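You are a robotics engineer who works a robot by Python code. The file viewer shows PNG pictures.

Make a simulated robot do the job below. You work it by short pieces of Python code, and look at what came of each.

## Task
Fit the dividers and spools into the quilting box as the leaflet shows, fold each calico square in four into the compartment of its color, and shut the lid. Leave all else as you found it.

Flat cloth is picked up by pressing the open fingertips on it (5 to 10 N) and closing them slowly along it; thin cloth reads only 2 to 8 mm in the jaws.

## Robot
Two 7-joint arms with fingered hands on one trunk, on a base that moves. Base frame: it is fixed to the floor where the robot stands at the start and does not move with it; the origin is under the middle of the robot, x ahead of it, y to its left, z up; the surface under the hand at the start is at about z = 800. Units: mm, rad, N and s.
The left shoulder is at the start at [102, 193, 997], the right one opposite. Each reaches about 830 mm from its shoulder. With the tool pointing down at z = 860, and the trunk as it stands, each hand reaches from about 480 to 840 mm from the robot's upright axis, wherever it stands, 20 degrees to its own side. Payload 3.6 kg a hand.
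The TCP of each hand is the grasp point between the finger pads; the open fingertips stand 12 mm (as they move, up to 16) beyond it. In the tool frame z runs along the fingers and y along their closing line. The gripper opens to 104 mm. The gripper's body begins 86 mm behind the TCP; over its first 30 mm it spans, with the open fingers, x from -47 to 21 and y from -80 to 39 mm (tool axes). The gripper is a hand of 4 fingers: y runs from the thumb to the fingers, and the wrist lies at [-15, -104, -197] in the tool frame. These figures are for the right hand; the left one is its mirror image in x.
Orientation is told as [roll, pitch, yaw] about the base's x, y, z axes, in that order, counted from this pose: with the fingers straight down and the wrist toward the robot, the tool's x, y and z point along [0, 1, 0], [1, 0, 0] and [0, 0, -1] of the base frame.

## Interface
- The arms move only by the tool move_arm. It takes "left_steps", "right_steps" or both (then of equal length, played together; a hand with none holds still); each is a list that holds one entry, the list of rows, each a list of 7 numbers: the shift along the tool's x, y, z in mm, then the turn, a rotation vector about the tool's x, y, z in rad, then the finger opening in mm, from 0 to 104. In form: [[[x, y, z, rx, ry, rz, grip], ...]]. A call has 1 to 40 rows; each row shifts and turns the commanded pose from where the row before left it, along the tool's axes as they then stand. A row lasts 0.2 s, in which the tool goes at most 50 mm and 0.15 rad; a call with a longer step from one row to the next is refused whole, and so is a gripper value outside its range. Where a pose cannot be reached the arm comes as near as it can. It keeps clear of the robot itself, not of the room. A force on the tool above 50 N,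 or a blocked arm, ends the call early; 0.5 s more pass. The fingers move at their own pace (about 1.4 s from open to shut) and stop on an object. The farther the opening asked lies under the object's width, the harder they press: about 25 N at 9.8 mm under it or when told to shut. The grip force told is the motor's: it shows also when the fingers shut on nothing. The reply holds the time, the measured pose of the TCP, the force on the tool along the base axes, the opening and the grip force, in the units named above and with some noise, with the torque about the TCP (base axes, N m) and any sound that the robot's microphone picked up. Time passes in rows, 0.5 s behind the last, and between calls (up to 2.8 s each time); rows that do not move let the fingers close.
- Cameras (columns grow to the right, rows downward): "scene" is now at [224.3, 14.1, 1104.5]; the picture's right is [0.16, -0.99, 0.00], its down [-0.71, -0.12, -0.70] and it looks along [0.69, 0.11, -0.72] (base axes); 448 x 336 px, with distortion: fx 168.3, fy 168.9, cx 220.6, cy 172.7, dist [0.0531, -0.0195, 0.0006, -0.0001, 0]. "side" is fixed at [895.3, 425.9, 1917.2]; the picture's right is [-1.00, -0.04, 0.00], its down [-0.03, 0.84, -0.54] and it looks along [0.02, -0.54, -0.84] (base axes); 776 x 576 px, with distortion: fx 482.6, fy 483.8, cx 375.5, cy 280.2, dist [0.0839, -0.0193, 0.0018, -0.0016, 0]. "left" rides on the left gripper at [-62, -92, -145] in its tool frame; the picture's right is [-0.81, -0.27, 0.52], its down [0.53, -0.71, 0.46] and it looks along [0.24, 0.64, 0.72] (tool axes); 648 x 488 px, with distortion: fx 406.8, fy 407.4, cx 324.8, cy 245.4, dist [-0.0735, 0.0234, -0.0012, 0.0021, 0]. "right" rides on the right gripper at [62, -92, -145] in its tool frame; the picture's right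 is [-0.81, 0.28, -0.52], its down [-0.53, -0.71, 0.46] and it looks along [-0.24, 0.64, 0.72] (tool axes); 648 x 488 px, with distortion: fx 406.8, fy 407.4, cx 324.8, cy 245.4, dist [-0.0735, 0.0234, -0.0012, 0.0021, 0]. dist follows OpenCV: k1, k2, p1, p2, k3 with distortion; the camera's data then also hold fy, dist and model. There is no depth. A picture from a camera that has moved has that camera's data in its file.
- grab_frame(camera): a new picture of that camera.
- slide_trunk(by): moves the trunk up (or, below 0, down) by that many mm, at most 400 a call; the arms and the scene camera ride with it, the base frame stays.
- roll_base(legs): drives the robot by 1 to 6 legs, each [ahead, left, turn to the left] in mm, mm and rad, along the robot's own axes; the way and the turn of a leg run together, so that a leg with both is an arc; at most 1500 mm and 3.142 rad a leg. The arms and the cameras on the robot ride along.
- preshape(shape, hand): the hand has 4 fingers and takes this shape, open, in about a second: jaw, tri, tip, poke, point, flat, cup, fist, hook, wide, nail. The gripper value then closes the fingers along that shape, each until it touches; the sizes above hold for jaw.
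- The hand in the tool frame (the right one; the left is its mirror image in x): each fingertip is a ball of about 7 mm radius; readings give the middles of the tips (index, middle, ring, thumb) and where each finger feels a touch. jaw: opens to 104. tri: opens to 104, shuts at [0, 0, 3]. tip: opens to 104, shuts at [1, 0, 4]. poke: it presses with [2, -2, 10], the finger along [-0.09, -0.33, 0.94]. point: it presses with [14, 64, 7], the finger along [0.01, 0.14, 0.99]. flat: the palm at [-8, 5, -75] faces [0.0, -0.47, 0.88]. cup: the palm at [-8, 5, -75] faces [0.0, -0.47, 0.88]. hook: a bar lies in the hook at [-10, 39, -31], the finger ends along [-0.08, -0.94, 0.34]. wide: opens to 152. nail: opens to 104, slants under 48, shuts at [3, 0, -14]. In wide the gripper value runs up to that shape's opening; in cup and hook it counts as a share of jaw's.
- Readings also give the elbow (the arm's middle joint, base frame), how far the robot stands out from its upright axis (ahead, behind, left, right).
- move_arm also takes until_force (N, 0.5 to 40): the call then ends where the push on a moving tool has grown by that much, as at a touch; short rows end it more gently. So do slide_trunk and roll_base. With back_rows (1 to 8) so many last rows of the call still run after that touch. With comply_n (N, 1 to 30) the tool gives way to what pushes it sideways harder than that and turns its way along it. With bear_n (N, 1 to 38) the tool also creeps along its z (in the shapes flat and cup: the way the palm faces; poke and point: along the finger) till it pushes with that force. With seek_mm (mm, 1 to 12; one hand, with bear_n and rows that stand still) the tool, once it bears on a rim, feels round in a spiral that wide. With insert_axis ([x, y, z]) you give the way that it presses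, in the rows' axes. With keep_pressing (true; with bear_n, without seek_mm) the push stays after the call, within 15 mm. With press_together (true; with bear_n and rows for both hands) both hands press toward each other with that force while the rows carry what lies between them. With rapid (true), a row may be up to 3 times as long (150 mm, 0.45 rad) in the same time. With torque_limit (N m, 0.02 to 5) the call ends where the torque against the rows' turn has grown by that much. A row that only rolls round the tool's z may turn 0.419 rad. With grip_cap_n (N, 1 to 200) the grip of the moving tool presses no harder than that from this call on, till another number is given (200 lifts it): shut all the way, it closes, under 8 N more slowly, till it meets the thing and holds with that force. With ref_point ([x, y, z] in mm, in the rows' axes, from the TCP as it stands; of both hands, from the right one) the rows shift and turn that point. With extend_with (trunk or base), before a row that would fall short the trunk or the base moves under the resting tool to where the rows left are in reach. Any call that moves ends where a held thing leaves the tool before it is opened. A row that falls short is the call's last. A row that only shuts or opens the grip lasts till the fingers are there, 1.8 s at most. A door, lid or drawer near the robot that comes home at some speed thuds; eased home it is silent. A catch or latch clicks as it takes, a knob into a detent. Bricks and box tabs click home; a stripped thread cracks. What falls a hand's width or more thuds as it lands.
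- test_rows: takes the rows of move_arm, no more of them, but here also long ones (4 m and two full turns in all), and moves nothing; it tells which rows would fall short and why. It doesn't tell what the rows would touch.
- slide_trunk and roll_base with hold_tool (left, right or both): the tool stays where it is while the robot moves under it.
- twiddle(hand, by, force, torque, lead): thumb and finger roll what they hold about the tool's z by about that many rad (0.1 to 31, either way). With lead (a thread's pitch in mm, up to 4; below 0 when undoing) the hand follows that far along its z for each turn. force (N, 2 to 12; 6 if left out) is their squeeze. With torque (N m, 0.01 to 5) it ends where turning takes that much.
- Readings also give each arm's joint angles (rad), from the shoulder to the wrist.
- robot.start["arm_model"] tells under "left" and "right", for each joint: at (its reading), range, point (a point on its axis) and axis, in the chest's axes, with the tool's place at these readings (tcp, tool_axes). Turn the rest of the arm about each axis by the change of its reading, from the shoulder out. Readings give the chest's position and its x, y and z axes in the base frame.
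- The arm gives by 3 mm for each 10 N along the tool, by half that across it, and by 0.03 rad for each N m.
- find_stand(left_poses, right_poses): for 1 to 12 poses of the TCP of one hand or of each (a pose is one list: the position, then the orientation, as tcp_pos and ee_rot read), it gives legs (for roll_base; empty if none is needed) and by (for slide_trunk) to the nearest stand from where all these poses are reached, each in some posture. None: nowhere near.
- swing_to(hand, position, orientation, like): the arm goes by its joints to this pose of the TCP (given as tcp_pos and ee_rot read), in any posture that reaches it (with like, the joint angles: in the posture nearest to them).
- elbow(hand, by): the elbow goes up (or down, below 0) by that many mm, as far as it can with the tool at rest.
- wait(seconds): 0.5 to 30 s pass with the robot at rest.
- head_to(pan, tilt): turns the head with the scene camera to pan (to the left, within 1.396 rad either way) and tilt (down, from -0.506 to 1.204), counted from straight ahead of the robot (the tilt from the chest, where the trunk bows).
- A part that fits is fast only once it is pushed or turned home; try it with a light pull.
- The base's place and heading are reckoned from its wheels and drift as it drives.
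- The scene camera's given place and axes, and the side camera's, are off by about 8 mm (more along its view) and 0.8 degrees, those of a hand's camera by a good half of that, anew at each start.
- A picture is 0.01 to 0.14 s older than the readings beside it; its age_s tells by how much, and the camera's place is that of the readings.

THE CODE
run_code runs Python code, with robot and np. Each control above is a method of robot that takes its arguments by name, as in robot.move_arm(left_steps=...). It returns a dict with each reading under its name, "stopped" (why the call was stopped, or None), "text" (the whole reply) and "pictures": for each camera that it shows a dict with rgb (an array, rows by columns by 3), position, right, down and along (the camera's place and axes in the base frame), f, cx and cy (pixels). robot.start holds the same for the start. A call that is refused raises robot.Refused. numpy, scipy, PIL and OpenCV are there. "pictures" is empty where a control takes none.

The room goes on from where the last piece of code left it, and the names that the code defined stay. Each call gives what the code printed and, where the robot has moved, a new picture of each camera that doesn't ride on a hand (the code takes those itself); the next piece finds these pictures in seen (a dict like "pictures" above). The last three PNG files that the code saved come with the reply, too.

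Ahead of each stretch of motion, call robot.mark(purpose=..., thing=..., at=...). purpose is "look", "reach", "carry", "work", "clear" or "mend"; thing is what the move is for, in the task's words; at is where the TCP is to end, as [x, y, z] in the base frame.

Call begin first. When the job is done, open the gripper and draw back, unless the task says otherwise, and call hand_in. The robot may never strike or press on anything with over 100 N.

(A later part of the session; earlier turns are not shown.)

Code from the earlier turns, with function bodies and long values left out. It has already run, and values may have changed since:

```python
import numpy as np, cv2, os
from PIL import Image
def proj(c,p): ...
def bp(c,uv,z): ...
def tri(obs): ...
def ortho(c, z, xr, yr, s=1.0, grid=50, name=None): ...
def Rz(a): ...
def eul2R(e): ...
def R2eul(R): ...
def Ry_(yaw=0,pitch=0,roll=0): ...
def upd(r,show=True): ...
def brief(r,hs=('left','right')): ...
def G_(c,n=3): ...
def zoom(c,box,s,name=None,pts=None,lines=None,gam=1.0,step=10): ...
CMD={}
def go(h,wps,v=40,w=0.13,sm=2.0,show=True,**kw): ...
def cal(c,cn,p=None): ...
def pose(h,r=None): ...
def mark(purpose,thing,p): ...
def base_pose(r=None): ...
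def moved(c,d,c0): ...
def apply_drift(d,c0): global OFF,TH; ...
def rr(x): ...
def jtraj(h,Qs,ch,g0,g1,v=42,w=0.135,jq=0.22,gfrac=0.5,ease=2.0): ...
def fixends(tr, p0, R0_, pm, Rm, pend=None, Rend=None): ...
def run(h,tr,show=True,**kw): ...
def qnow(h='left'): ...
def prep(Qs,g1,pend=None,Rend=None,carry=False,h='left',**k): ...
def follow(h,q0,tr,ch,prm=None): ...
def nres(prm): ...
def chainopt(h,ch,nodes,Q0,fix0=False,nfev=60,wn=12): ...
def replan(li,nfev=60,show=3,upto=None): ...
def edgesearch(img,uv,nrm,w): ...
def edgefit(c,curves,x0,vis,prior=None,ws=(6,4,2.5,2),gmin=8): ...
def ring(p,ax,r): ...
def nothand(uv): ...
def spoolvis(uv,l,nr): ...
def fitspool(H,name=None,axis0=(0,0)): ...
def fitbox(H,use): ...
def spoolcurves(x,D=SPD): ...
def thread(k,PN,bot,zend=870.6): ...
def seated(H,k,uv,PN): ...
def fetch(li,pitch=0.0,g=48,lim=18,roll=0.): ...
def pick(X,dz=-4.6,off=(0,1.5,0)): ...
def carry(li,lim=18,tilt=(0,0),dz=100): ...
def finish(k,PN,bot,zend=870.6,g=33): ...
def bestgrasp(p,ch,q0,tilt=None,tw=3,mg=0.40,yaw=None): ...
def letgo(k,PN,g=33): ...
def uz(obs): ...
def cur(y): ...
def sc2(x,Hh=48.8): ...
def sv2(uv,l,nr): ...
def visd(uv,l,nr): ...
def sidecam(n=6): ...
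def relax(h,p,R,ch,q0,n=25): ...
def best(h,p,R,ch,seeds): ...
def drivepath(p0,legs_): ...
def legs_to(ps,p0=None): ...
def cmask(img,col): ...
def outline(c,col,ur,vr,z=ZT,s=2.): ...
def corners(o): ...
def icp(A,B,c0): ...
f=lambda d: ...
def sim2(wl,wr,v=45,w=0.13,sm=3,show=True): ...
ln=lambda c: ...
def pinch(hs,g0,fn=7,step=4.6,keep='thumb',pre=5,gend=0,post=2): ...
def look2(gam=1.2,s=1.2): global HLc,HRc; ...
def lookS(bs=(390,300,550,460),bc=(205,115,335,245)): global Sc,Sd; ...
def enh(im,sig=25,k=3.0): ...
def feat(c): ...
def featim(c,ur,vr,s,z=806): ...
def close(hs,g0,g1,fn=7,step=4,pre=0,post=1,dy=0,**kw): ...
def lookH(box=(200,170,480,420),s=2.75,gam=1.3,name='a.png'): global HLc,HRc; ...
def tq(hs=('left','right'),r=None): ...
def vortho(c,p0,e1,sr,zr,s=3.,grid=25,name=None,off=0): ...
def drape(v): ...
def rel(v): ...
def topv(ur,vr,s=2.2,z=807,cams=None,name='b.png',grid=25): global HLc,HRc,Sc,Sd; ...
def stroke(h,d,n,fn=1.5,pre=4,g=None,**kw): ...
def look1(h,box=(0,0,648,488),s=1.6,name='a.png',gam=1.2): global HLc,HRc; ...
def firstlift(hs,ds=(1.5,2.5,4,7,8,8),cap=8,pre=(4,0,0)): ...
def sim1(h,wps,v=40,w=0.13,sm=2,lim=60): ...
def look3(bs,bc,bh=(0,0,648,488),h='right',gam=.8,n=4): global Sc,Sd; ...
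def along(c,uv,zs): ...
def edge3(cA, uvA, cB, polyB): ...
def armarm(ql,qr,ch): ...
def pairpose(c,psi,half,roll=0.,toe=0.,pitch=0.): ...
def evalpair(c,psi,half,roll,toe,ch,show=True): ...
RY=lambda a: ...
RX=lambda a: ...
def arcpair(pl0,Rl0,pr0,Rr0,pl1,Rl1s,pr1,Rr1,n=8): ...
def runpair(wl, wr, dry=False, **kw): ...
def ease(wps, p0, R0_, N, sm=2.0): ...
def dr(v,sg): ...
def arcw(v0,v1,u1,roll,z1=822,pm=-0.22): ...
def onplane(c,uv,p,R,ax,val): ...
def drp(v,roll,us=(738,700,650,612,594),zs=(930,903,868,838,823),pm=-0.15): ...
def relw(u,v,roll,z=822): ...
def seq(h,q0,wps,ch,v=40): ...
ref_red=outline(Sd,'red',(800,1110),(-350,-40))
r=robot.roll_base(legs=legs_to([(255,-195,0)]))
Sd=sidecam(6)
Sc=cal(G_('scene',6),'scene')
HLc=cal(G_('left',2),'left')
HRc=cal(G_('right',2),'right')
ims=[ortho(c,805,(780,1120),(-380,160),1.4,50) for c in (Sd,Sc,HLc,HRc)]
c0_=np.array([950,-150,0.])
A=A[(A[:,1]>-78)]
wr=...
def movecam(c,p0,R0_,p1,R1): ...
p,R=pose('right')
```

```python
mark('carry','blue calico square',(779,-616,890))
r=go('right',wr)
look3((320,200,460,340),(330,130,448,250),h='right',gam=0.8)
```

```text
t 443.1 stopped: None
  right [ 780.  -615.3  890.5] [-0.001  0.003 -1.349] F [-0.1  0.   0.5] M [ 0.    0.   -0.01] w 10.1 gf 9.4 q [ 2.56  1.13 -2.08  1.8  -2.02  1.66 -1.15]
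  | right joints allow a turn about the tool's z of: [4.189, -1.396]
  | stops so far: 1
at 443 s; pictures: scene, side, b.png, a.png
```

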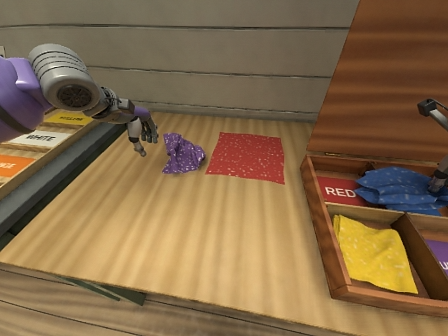

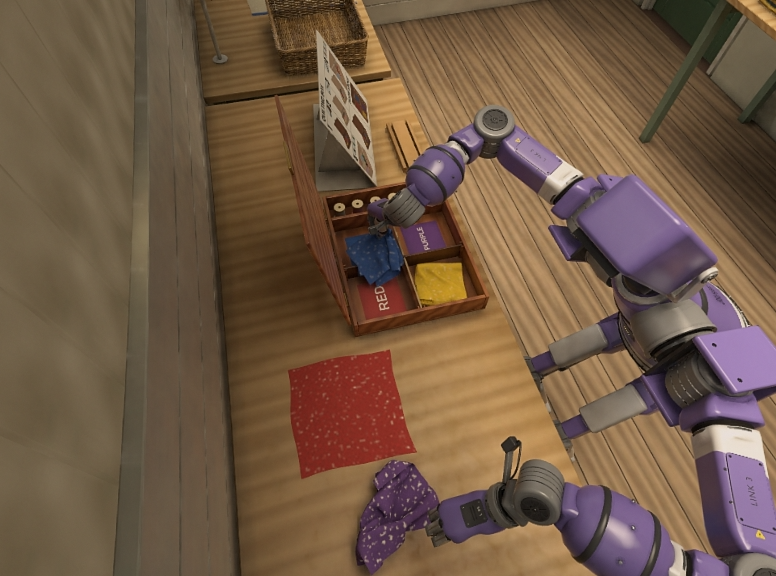

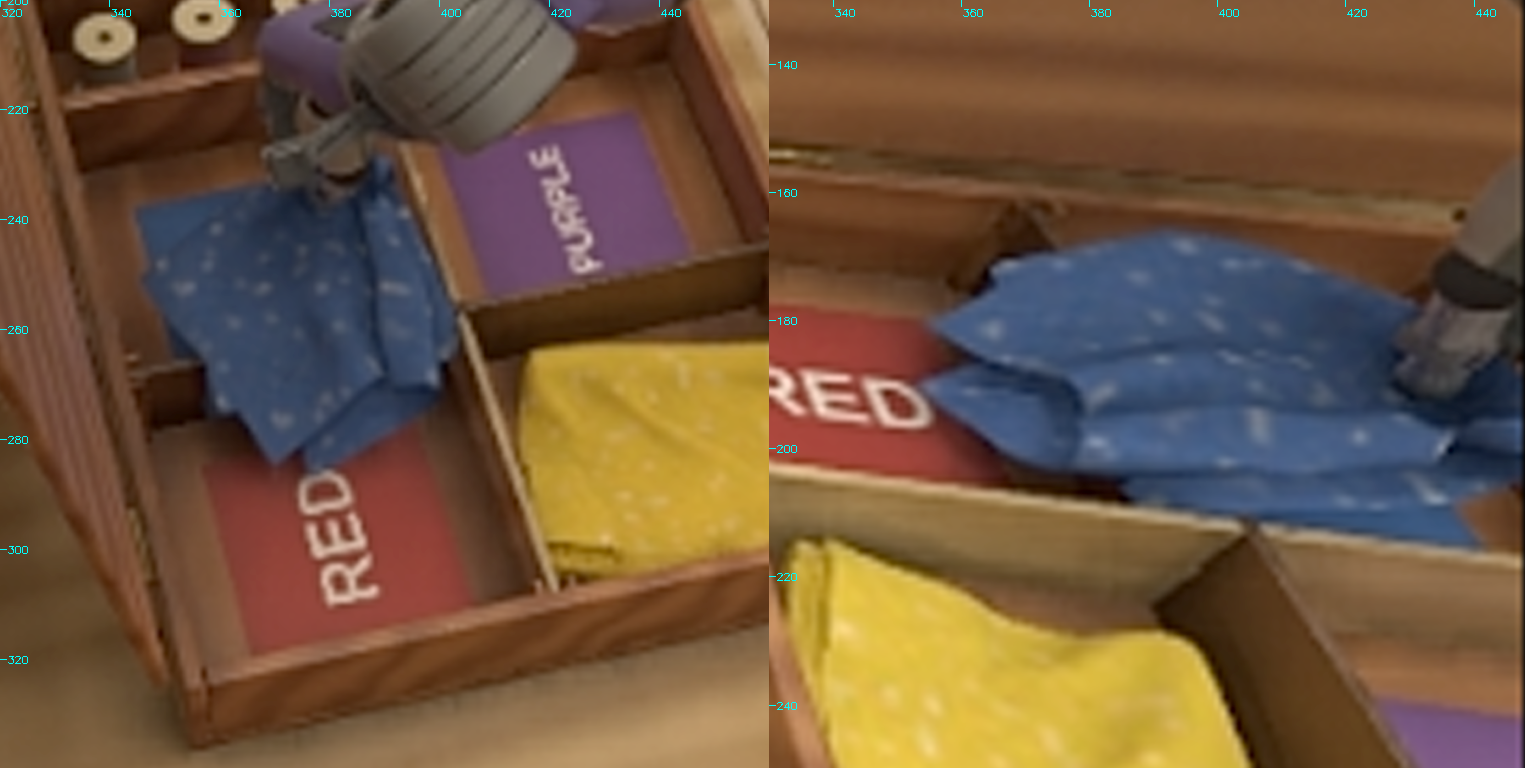

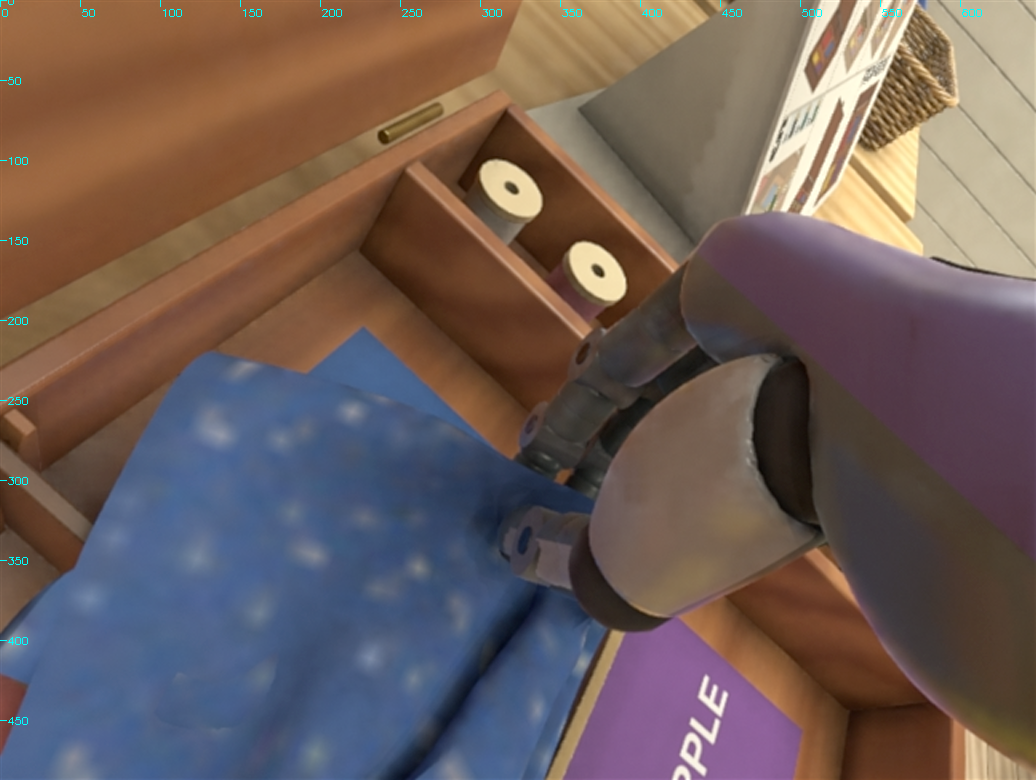

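```python
def boxv(z,ur=(700,920),vr=(-730,-440),s=2.6,name='b.png',cams=None):
    ims=[ortho(c,z,ur,vr,s,25) for c in (cams or (Sd,HRc))]
    Image.fromarray(np.concatenate(ims,1)).save(name)
boxv(868)
for n,ob in dict(E=[(HRc,[127,220]),(Sd,[346,251])],KL=[(Sc,[355,181]),(Sd,[370,284])],KL2=[(Sc,[354,190]),(Sd,[376,285])],A=[(Sc,[378,203]),(Sd,[399,270])],B=[(Sc,[385,205]),(Sd,[403,257])]).items():
    q,res=tri(ob);print(n,q.round(),res)
```

```text
E [ 874. -595.  873.] [1. 1.]
KL [ 831. -498.  839.] [0.2 0.2]
KL2 [ 814. -500.  821.] [1.8 1.8]
A [ 749. -511.  855.] [1.5 1.5]
B [ 735. -524.  871.] [13.4 13.4]
at 443 s; pictures: b.png
```

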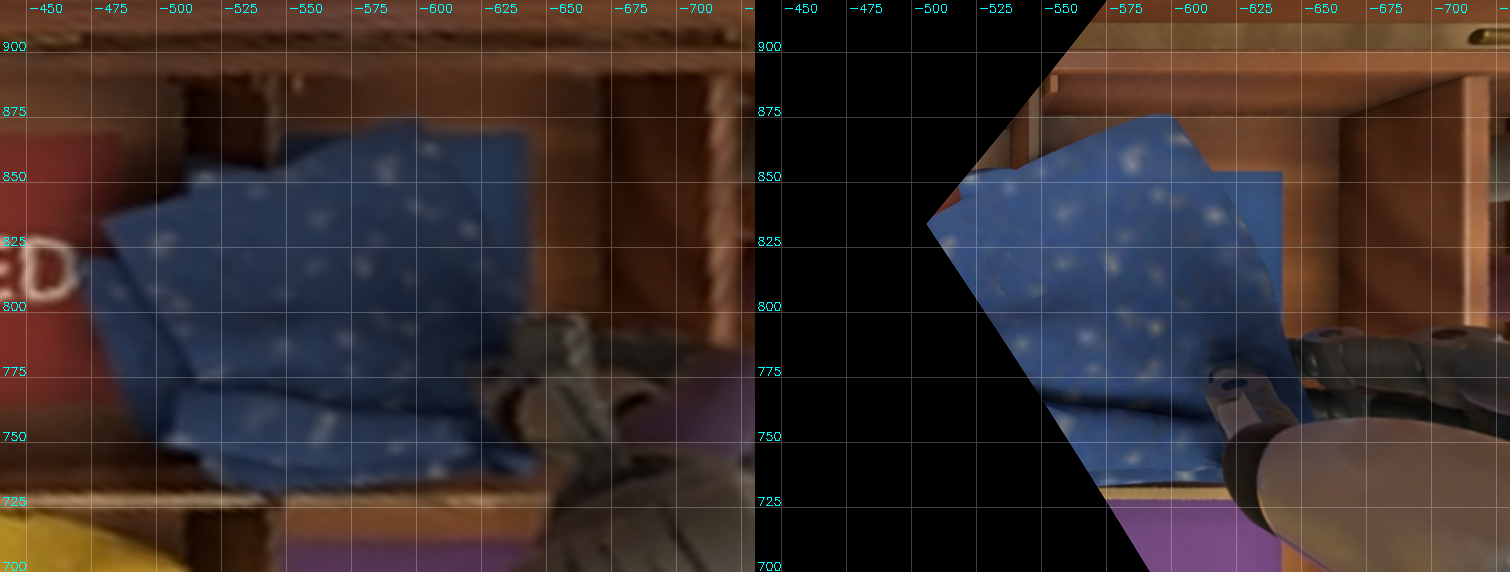

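```python
wr=[((782,-650,888),Ry_(-1.58),0,10),((783,-680,888),Ry_(-1.66),0,10)]
Q=sim1('right',wr)
mark('carry','blue calico square',(783,-680,888))
r=go('right',wr)
look3((320,200,460,340),(330,130,448,250),h='right',gam=0.8);boxv(835,name='c.png')
```

```text
right 9 rows {'lid': (54, 8, 7), 'box': (48, 6, 1), 'marg': 0.33} err 0.0 [ 2.58  1.08 -2.18  1.53 -1.93  1.67 -1.07] arm-arm 269 | every row is in reach
t 445.5 stopped: None
  right [ 782.3 -680.6  890.2] [-0.001  0.002 -1.66 ] F [ 0.6 -0.1  0.7] M [ 0.03 -0.02  0.03] w 10.1 gf 8.7 q [ 2.51  1.1  -2.07  1.53 -1.97  1.71 -1.09]
  | right joints allow a turn about the tool's z of: [1.222, -1.571]
  | stops so far: 1
at 446 s; pictures: scene, side, b.png, a.png, c.png
```

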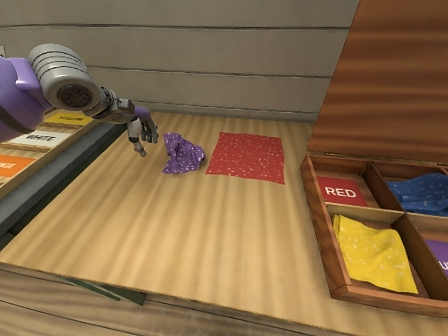

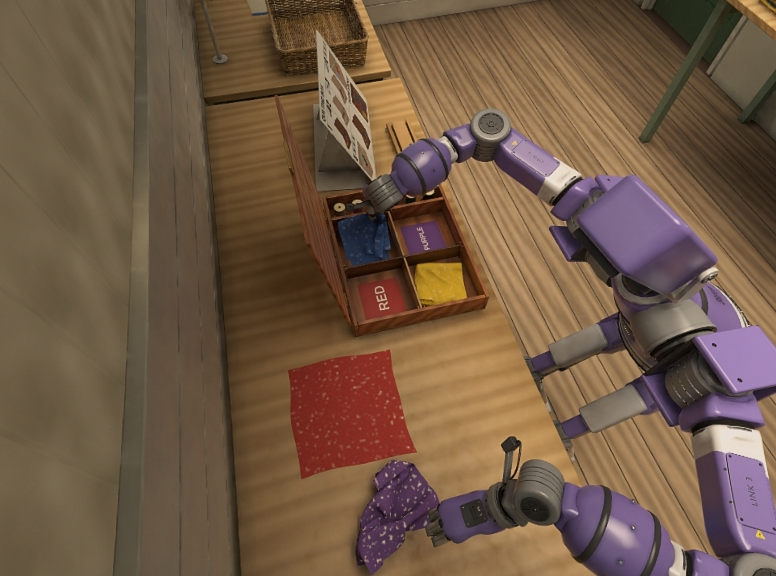

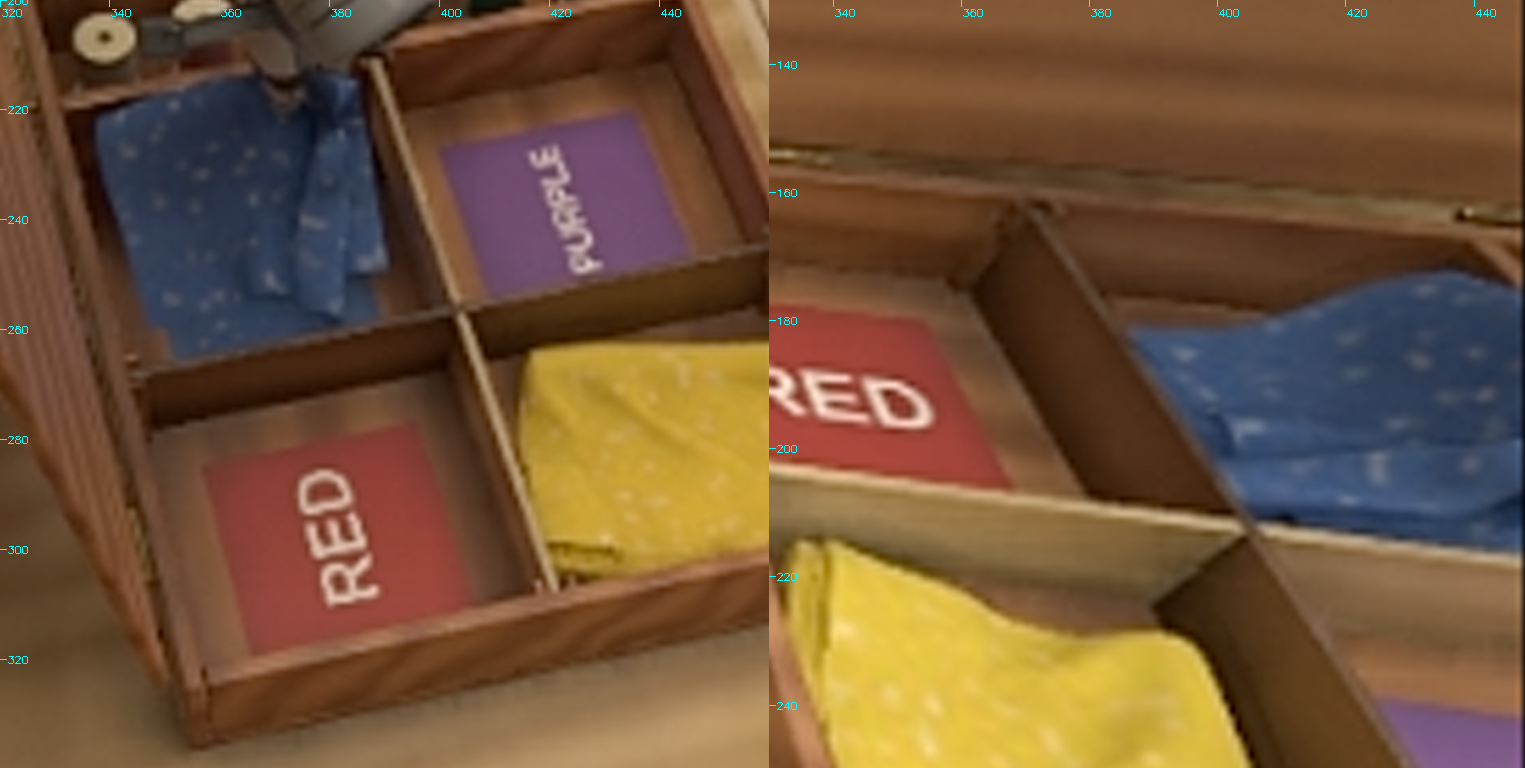

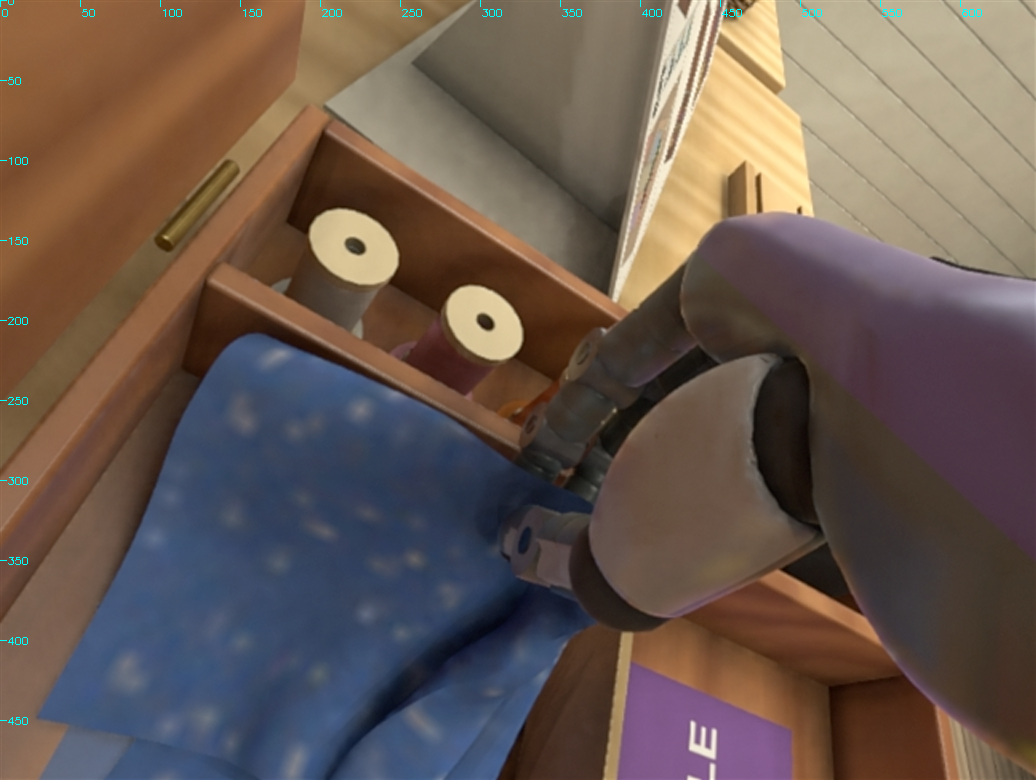

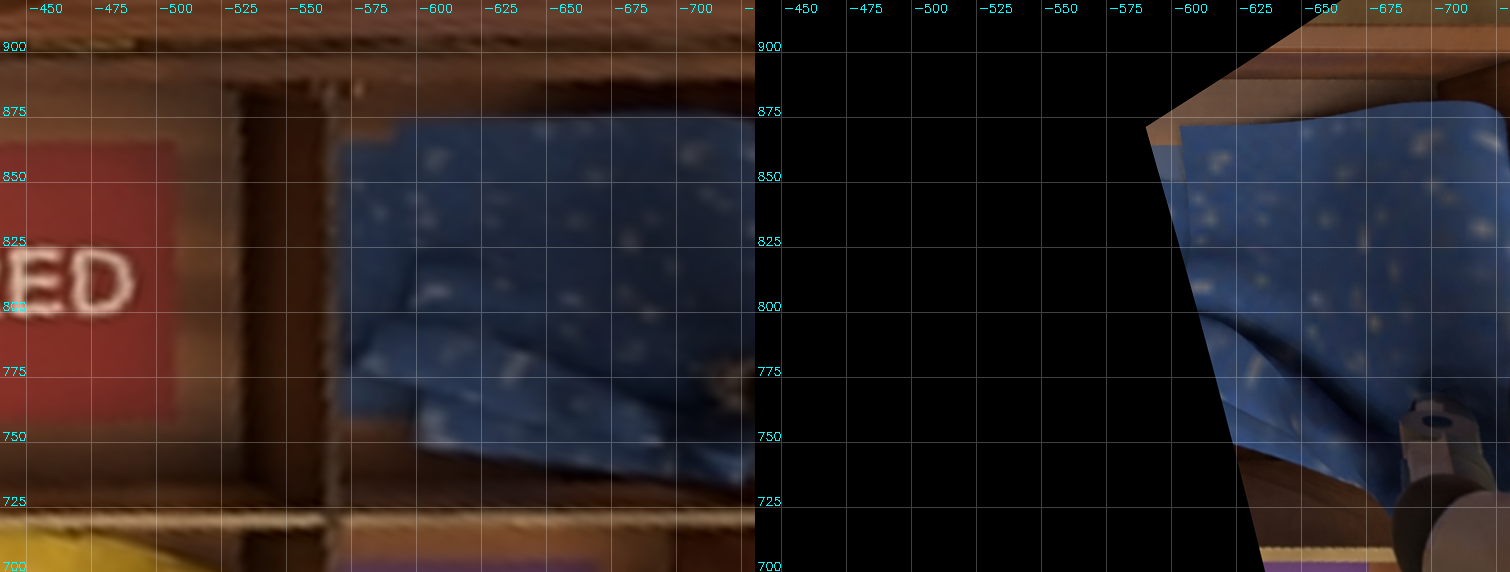

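```python
wr=[((783,-671,856),Ry_(-1.62,0)@np.eye(3),0,6)]
Rp=Rz(-1.62)@Ry_(0,-0.25)
print(R2eul(Rp),R2eul(Ry_(-1.62,-0.25)))
wr=[((783,-671,856),Rp,0,6)]
Q=sim1('right',wr)
mark('carry','blue calico square',(783,-671,856))
r=go('right',wr,until_force=3)
look3((320,200,460,340),(330,130,448,250),h='right',gam=0.8);boxv(828,name='c.png')
```

```text
[ 0.   -0.25 -1.62] [ 0.   -0.25 -1.62]
right 8 rows {'lid': (46, 7, 7), 'box': (13, 7, 6), 'marg': 0.27} err 0.0 [ 2.46  0.98 -2.22  1.61 -2.12  1.74 -0.89] arm-arm 269 | every row is in reach
t 447.8 stopped: None
  right [ 783.  -669.9  856.4] [ 0.002 -0.246 -1.621] F [-1.2  0.2  0.6] M [-0.01  0.04  0.  ] w 10.1 gf 8.7 q [ 2.42  1.01 -2.15  1.62 -2.15  1.77 -0.9 ]
  | right joints allow a turn about the tool's z of: [1.92, -1.745]
  | stops so far: 1
at 448 s; pictures: scene, side, b.png, a.png, c.png
```

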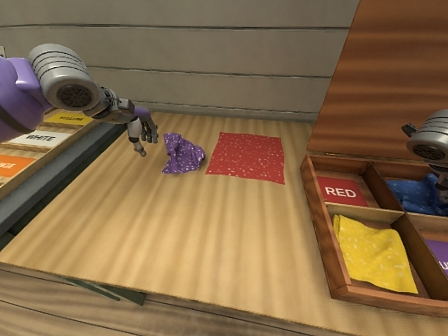

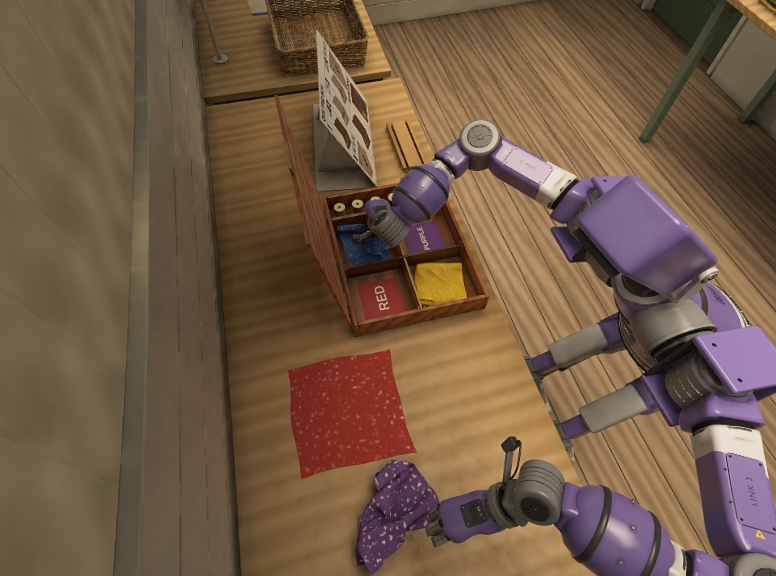

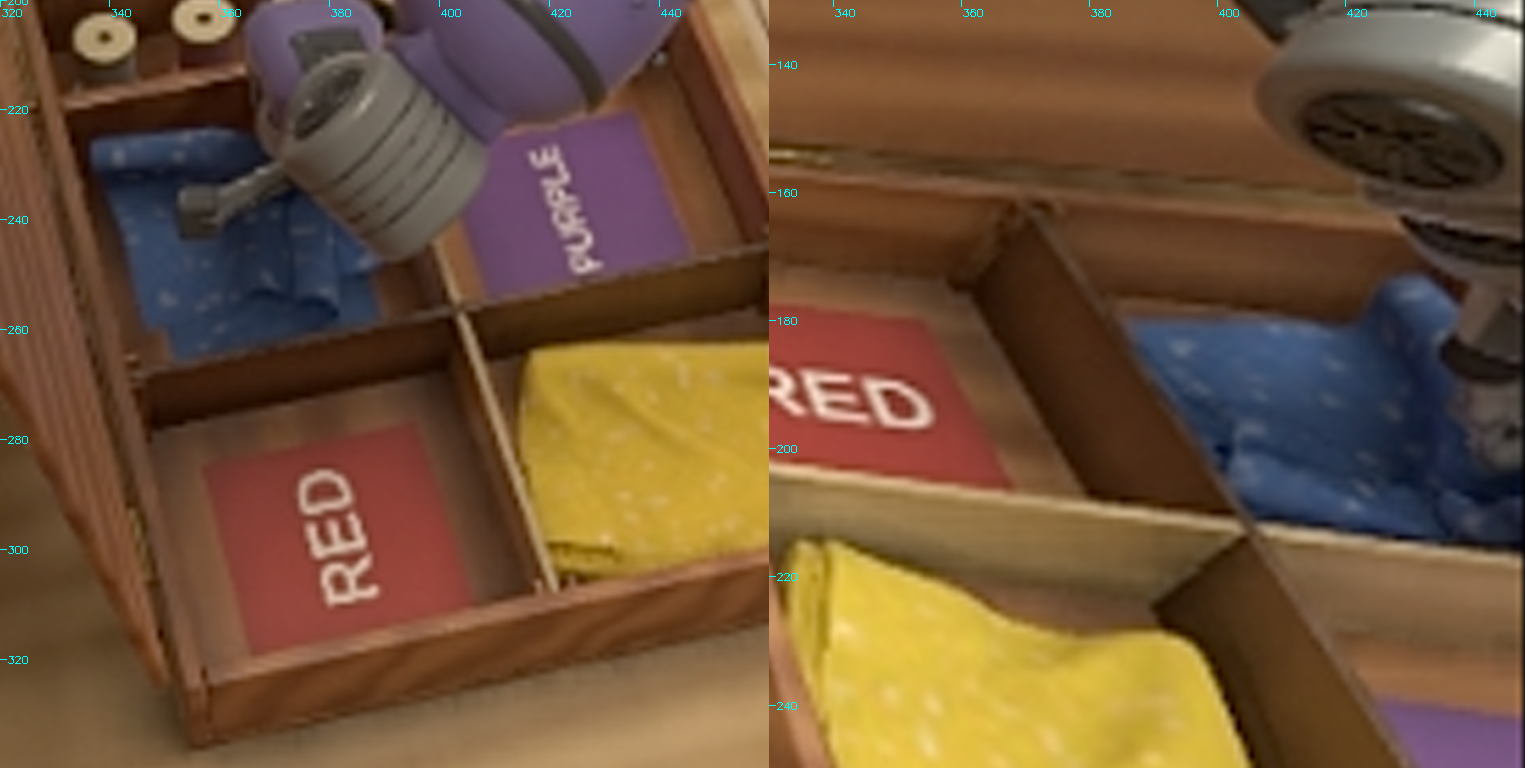

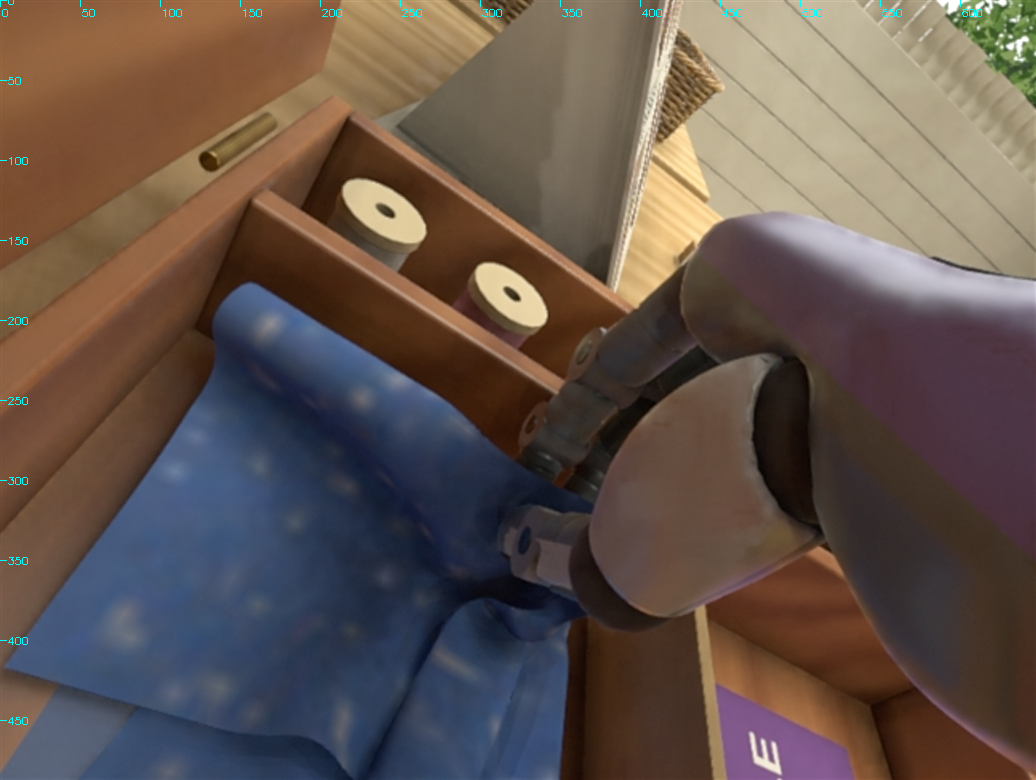

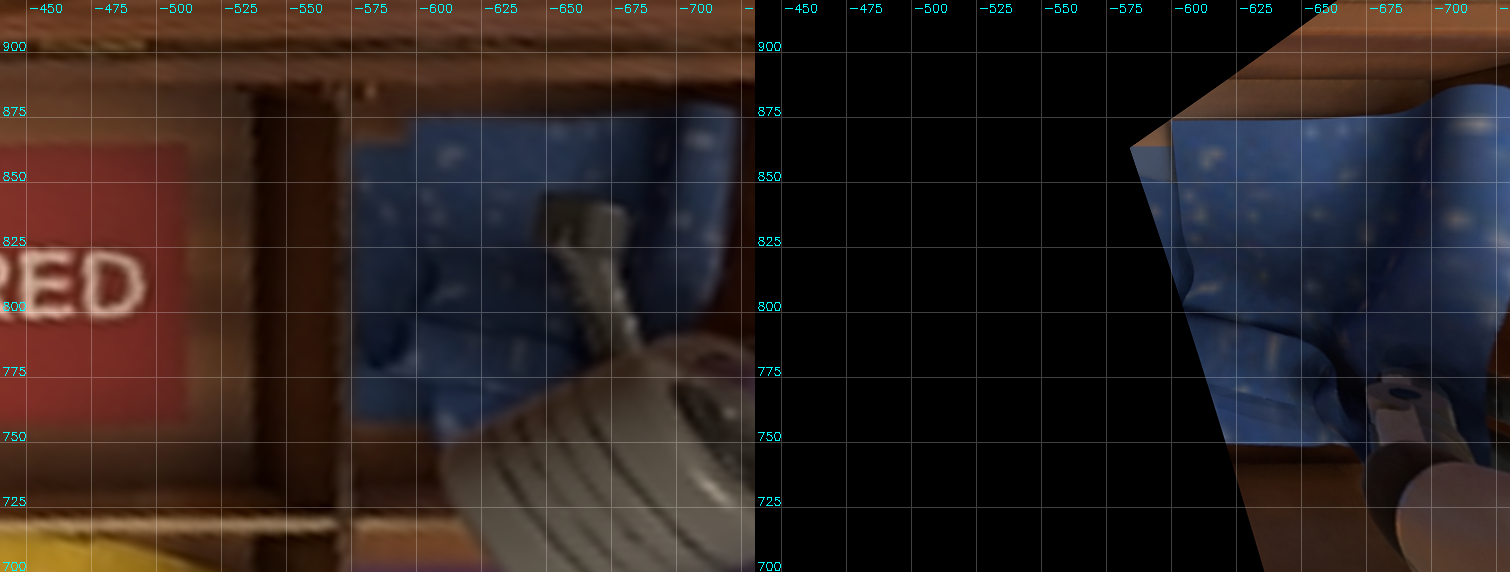

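```python
Rq=Ry_(-1.62,-0.1)
wr=[((783,-681,876),Rq,0,6),((783,-681,878),None,20,0.7),((783,-680,884),None,28,3),((785,-655,915),Ry_(-1.6,0),20,16)]
Q=sim1('right',wr)
mark('clear','blue calico square',(785,-655,915))
r=go('right',wr)
look3((320,200,460,340),(330,130,448,250),h='right',gam=0.7);boxv(828,name='c.png')
```

```text
right 14 rows {'lid': (46, 0, 7), 'box': (14, 0, 6), 'marg': 0.26} err 0.0 [ 2.63  1.06 -2.16  1.6  -1.92  1.72 -1.09] arm-arm 269 | every row is in reach
t 451.3 stopped: None
  right [ 785.  -654.4  915.2] [ 0.001 -0.001 -1.6  ] F [-0.2  0.3  1.1] M [ 0.    0.01 -0.03] w 20.3 gf 0.0 q [ 2.58  1.08 -2.07  1.6  -1.95  1.76 -1.1 ]
  | right joints allow a turn about the tool's z of: [1.396, -1.571]
  | stops so far: 1
at 451 s; pictures: scene, side, b.png, a.png, c.png
```

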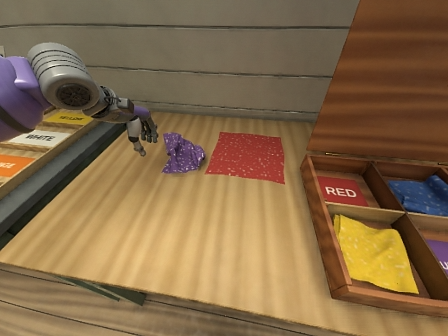

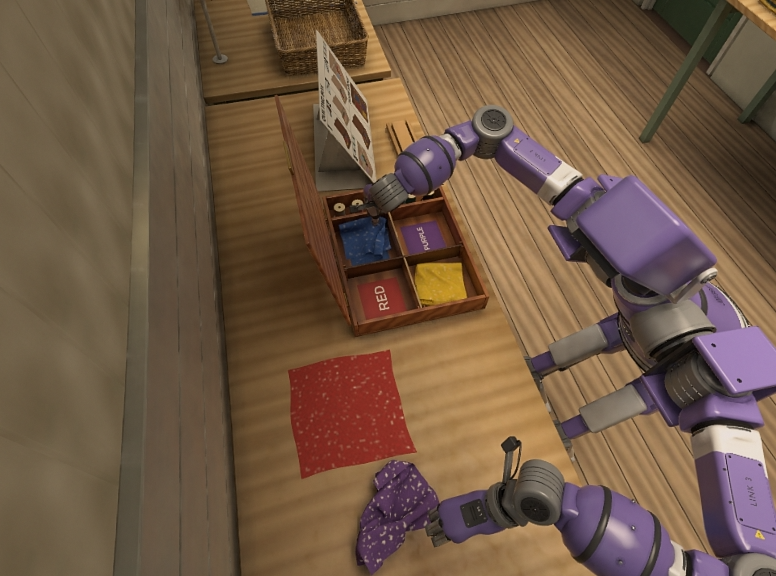

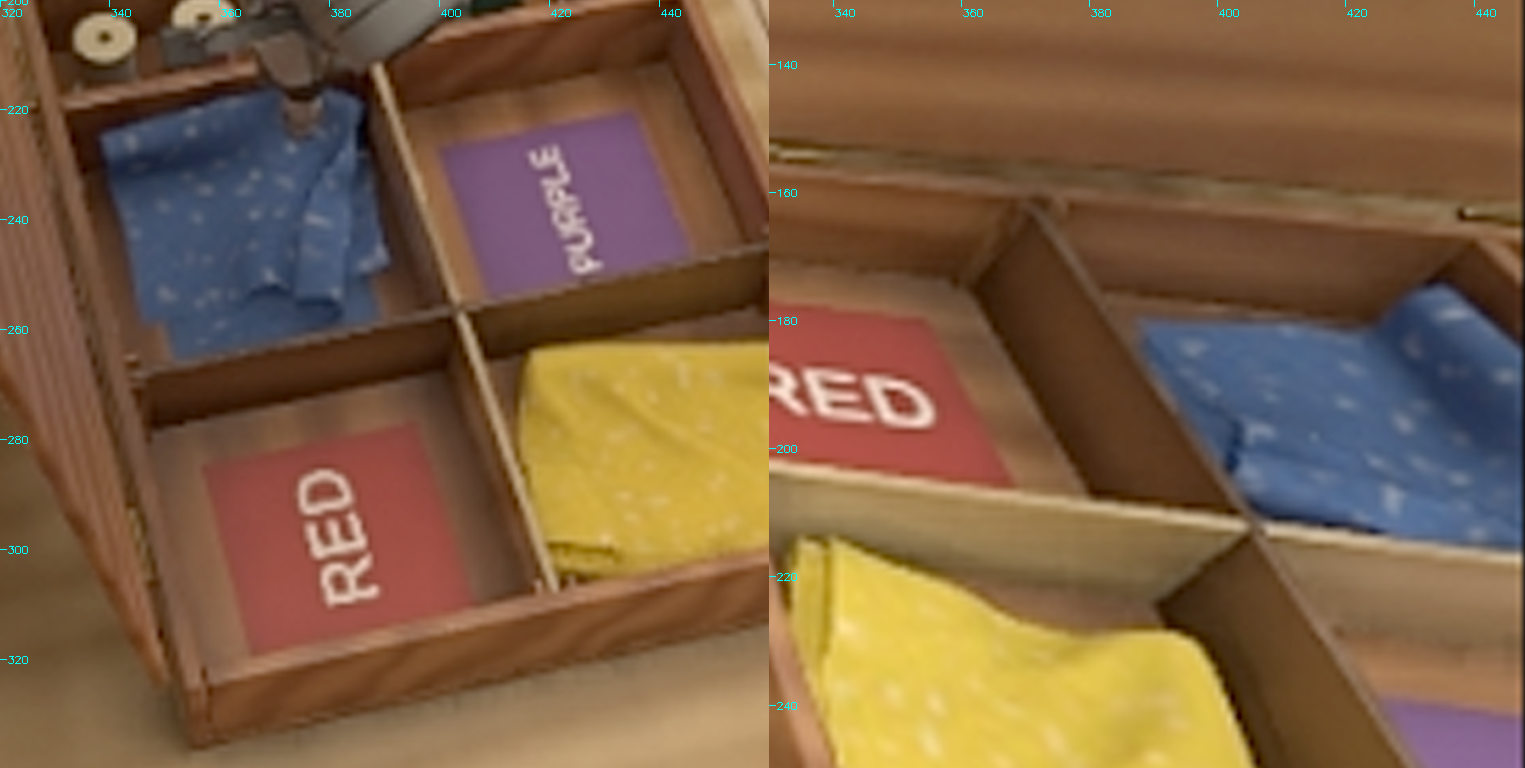

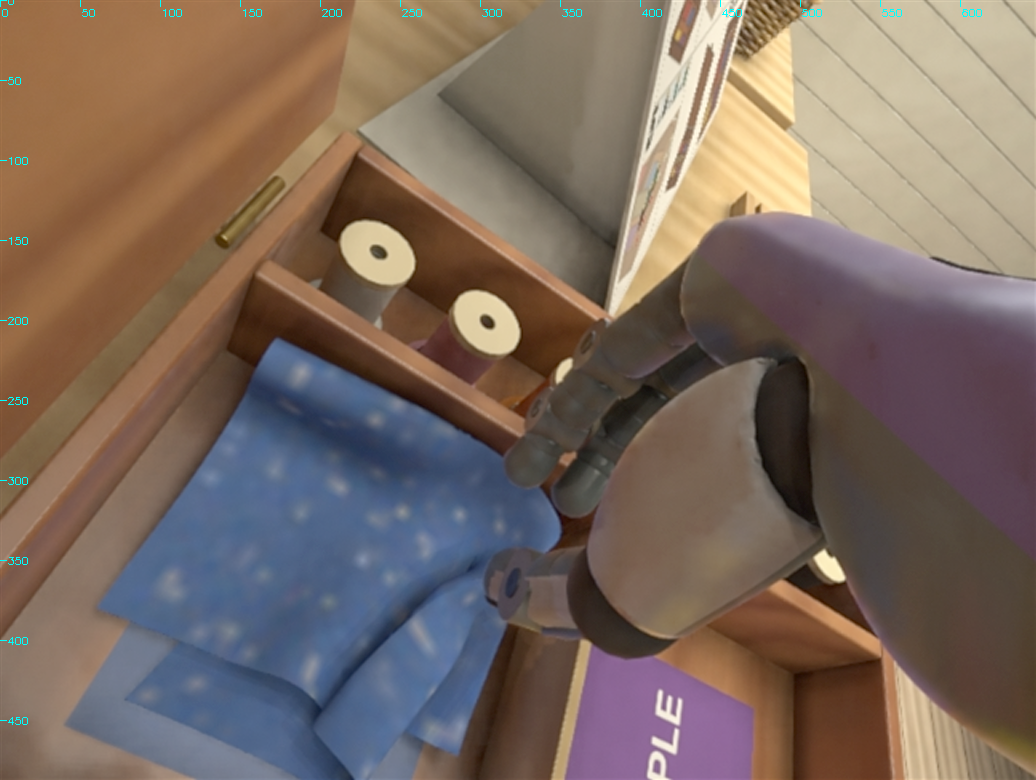

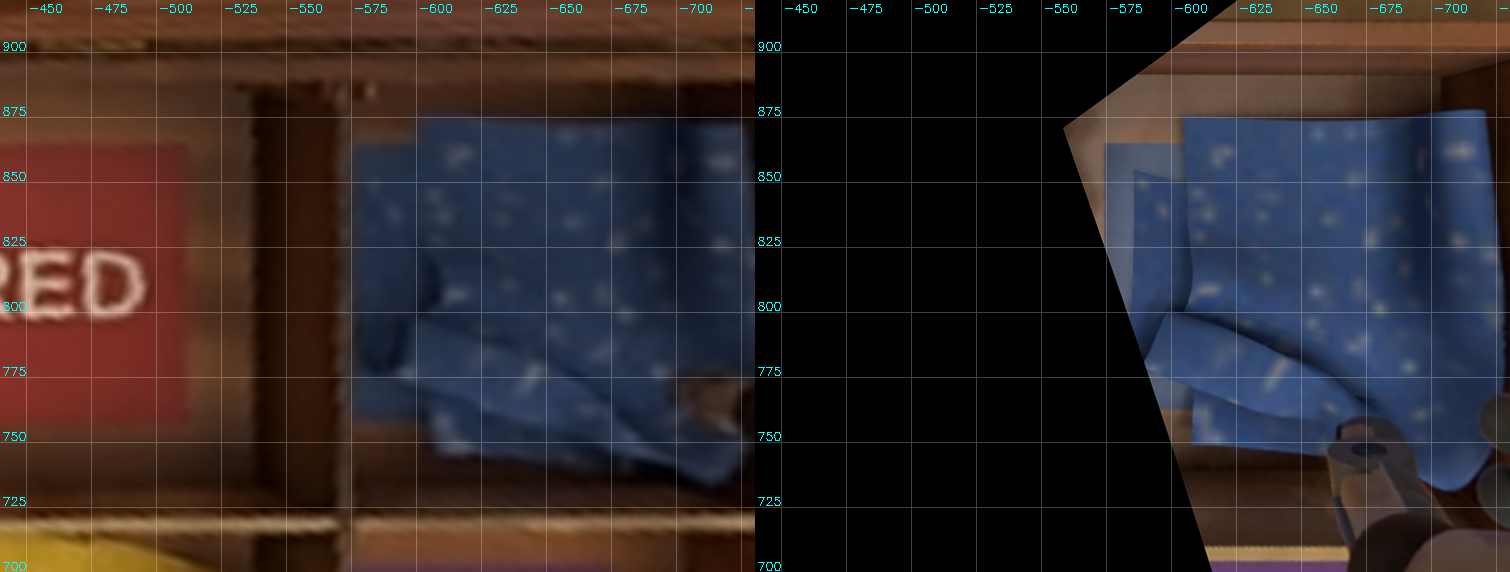

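```python
Rt=Ry_(0,0.06)
wr=[((815,-630,895),Ry_(-0.4,0.03),20,20),((829,-622,865),Rt,20,14),((829,-622,842),Rt,20,8)]
Q=sim1('right',wr+[((829,-600,826),Rt,20,8),((799,-600,826),Ry_(0,0.03),80,8)])
```

```text
right 25 rows {'lid': (22, 18, 1), 'table': (46, 20, 1), 'box': (-15, 20, 1), 'marg': 0.21} err 0.0 [ 2.48  1.37 -2.12  1.76 -1.86  0.77 -2.6 ] arm-arm 269 | every row is in reach
at 451 s; pictures: scene, side
```

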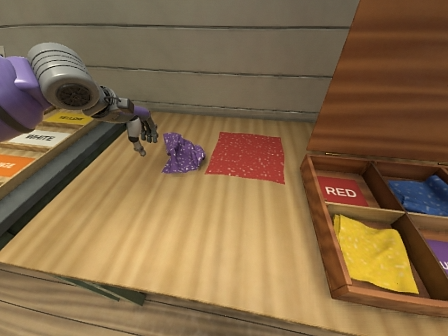

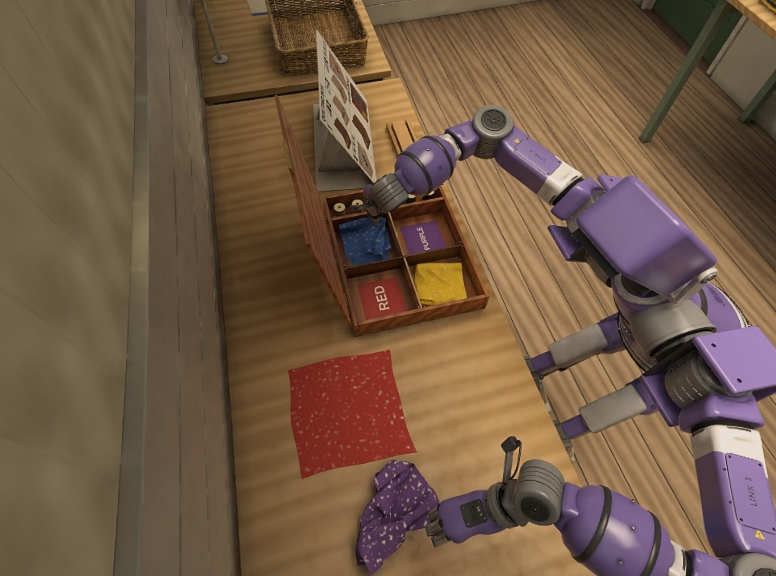

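```python
wr=[((812,-630,895),Ry_(-0.4,0.03),20,20),((824,-623,868),Rt,20,14),((824,-623,845),Rt,20,7)]
mark('mend','blue calico square',(824,-623,845))
r=go('right',wr)
look3((320,200,460,340),(330,130,448,250),h='right',gam=0.7);boxv(828,name='c.png')
```

```text
t 455.2 stopped: None
  right [ 823.6 -622.2  845.3] [-0.003  0.058 -0.001] F [-0.  -0.7 -0.2] M [0.   0.   0.04] w 21.6 gf 0.1 q [ 2.41  1.31 -2.    1.59 -1.71  0.83 -2.78]
  | right joints allow a turn about the tool's z of: [2.618, 0.0]
  | stops so far: 1
at 455 s; pictures: scene, side, b.png, a.png, c.png
```

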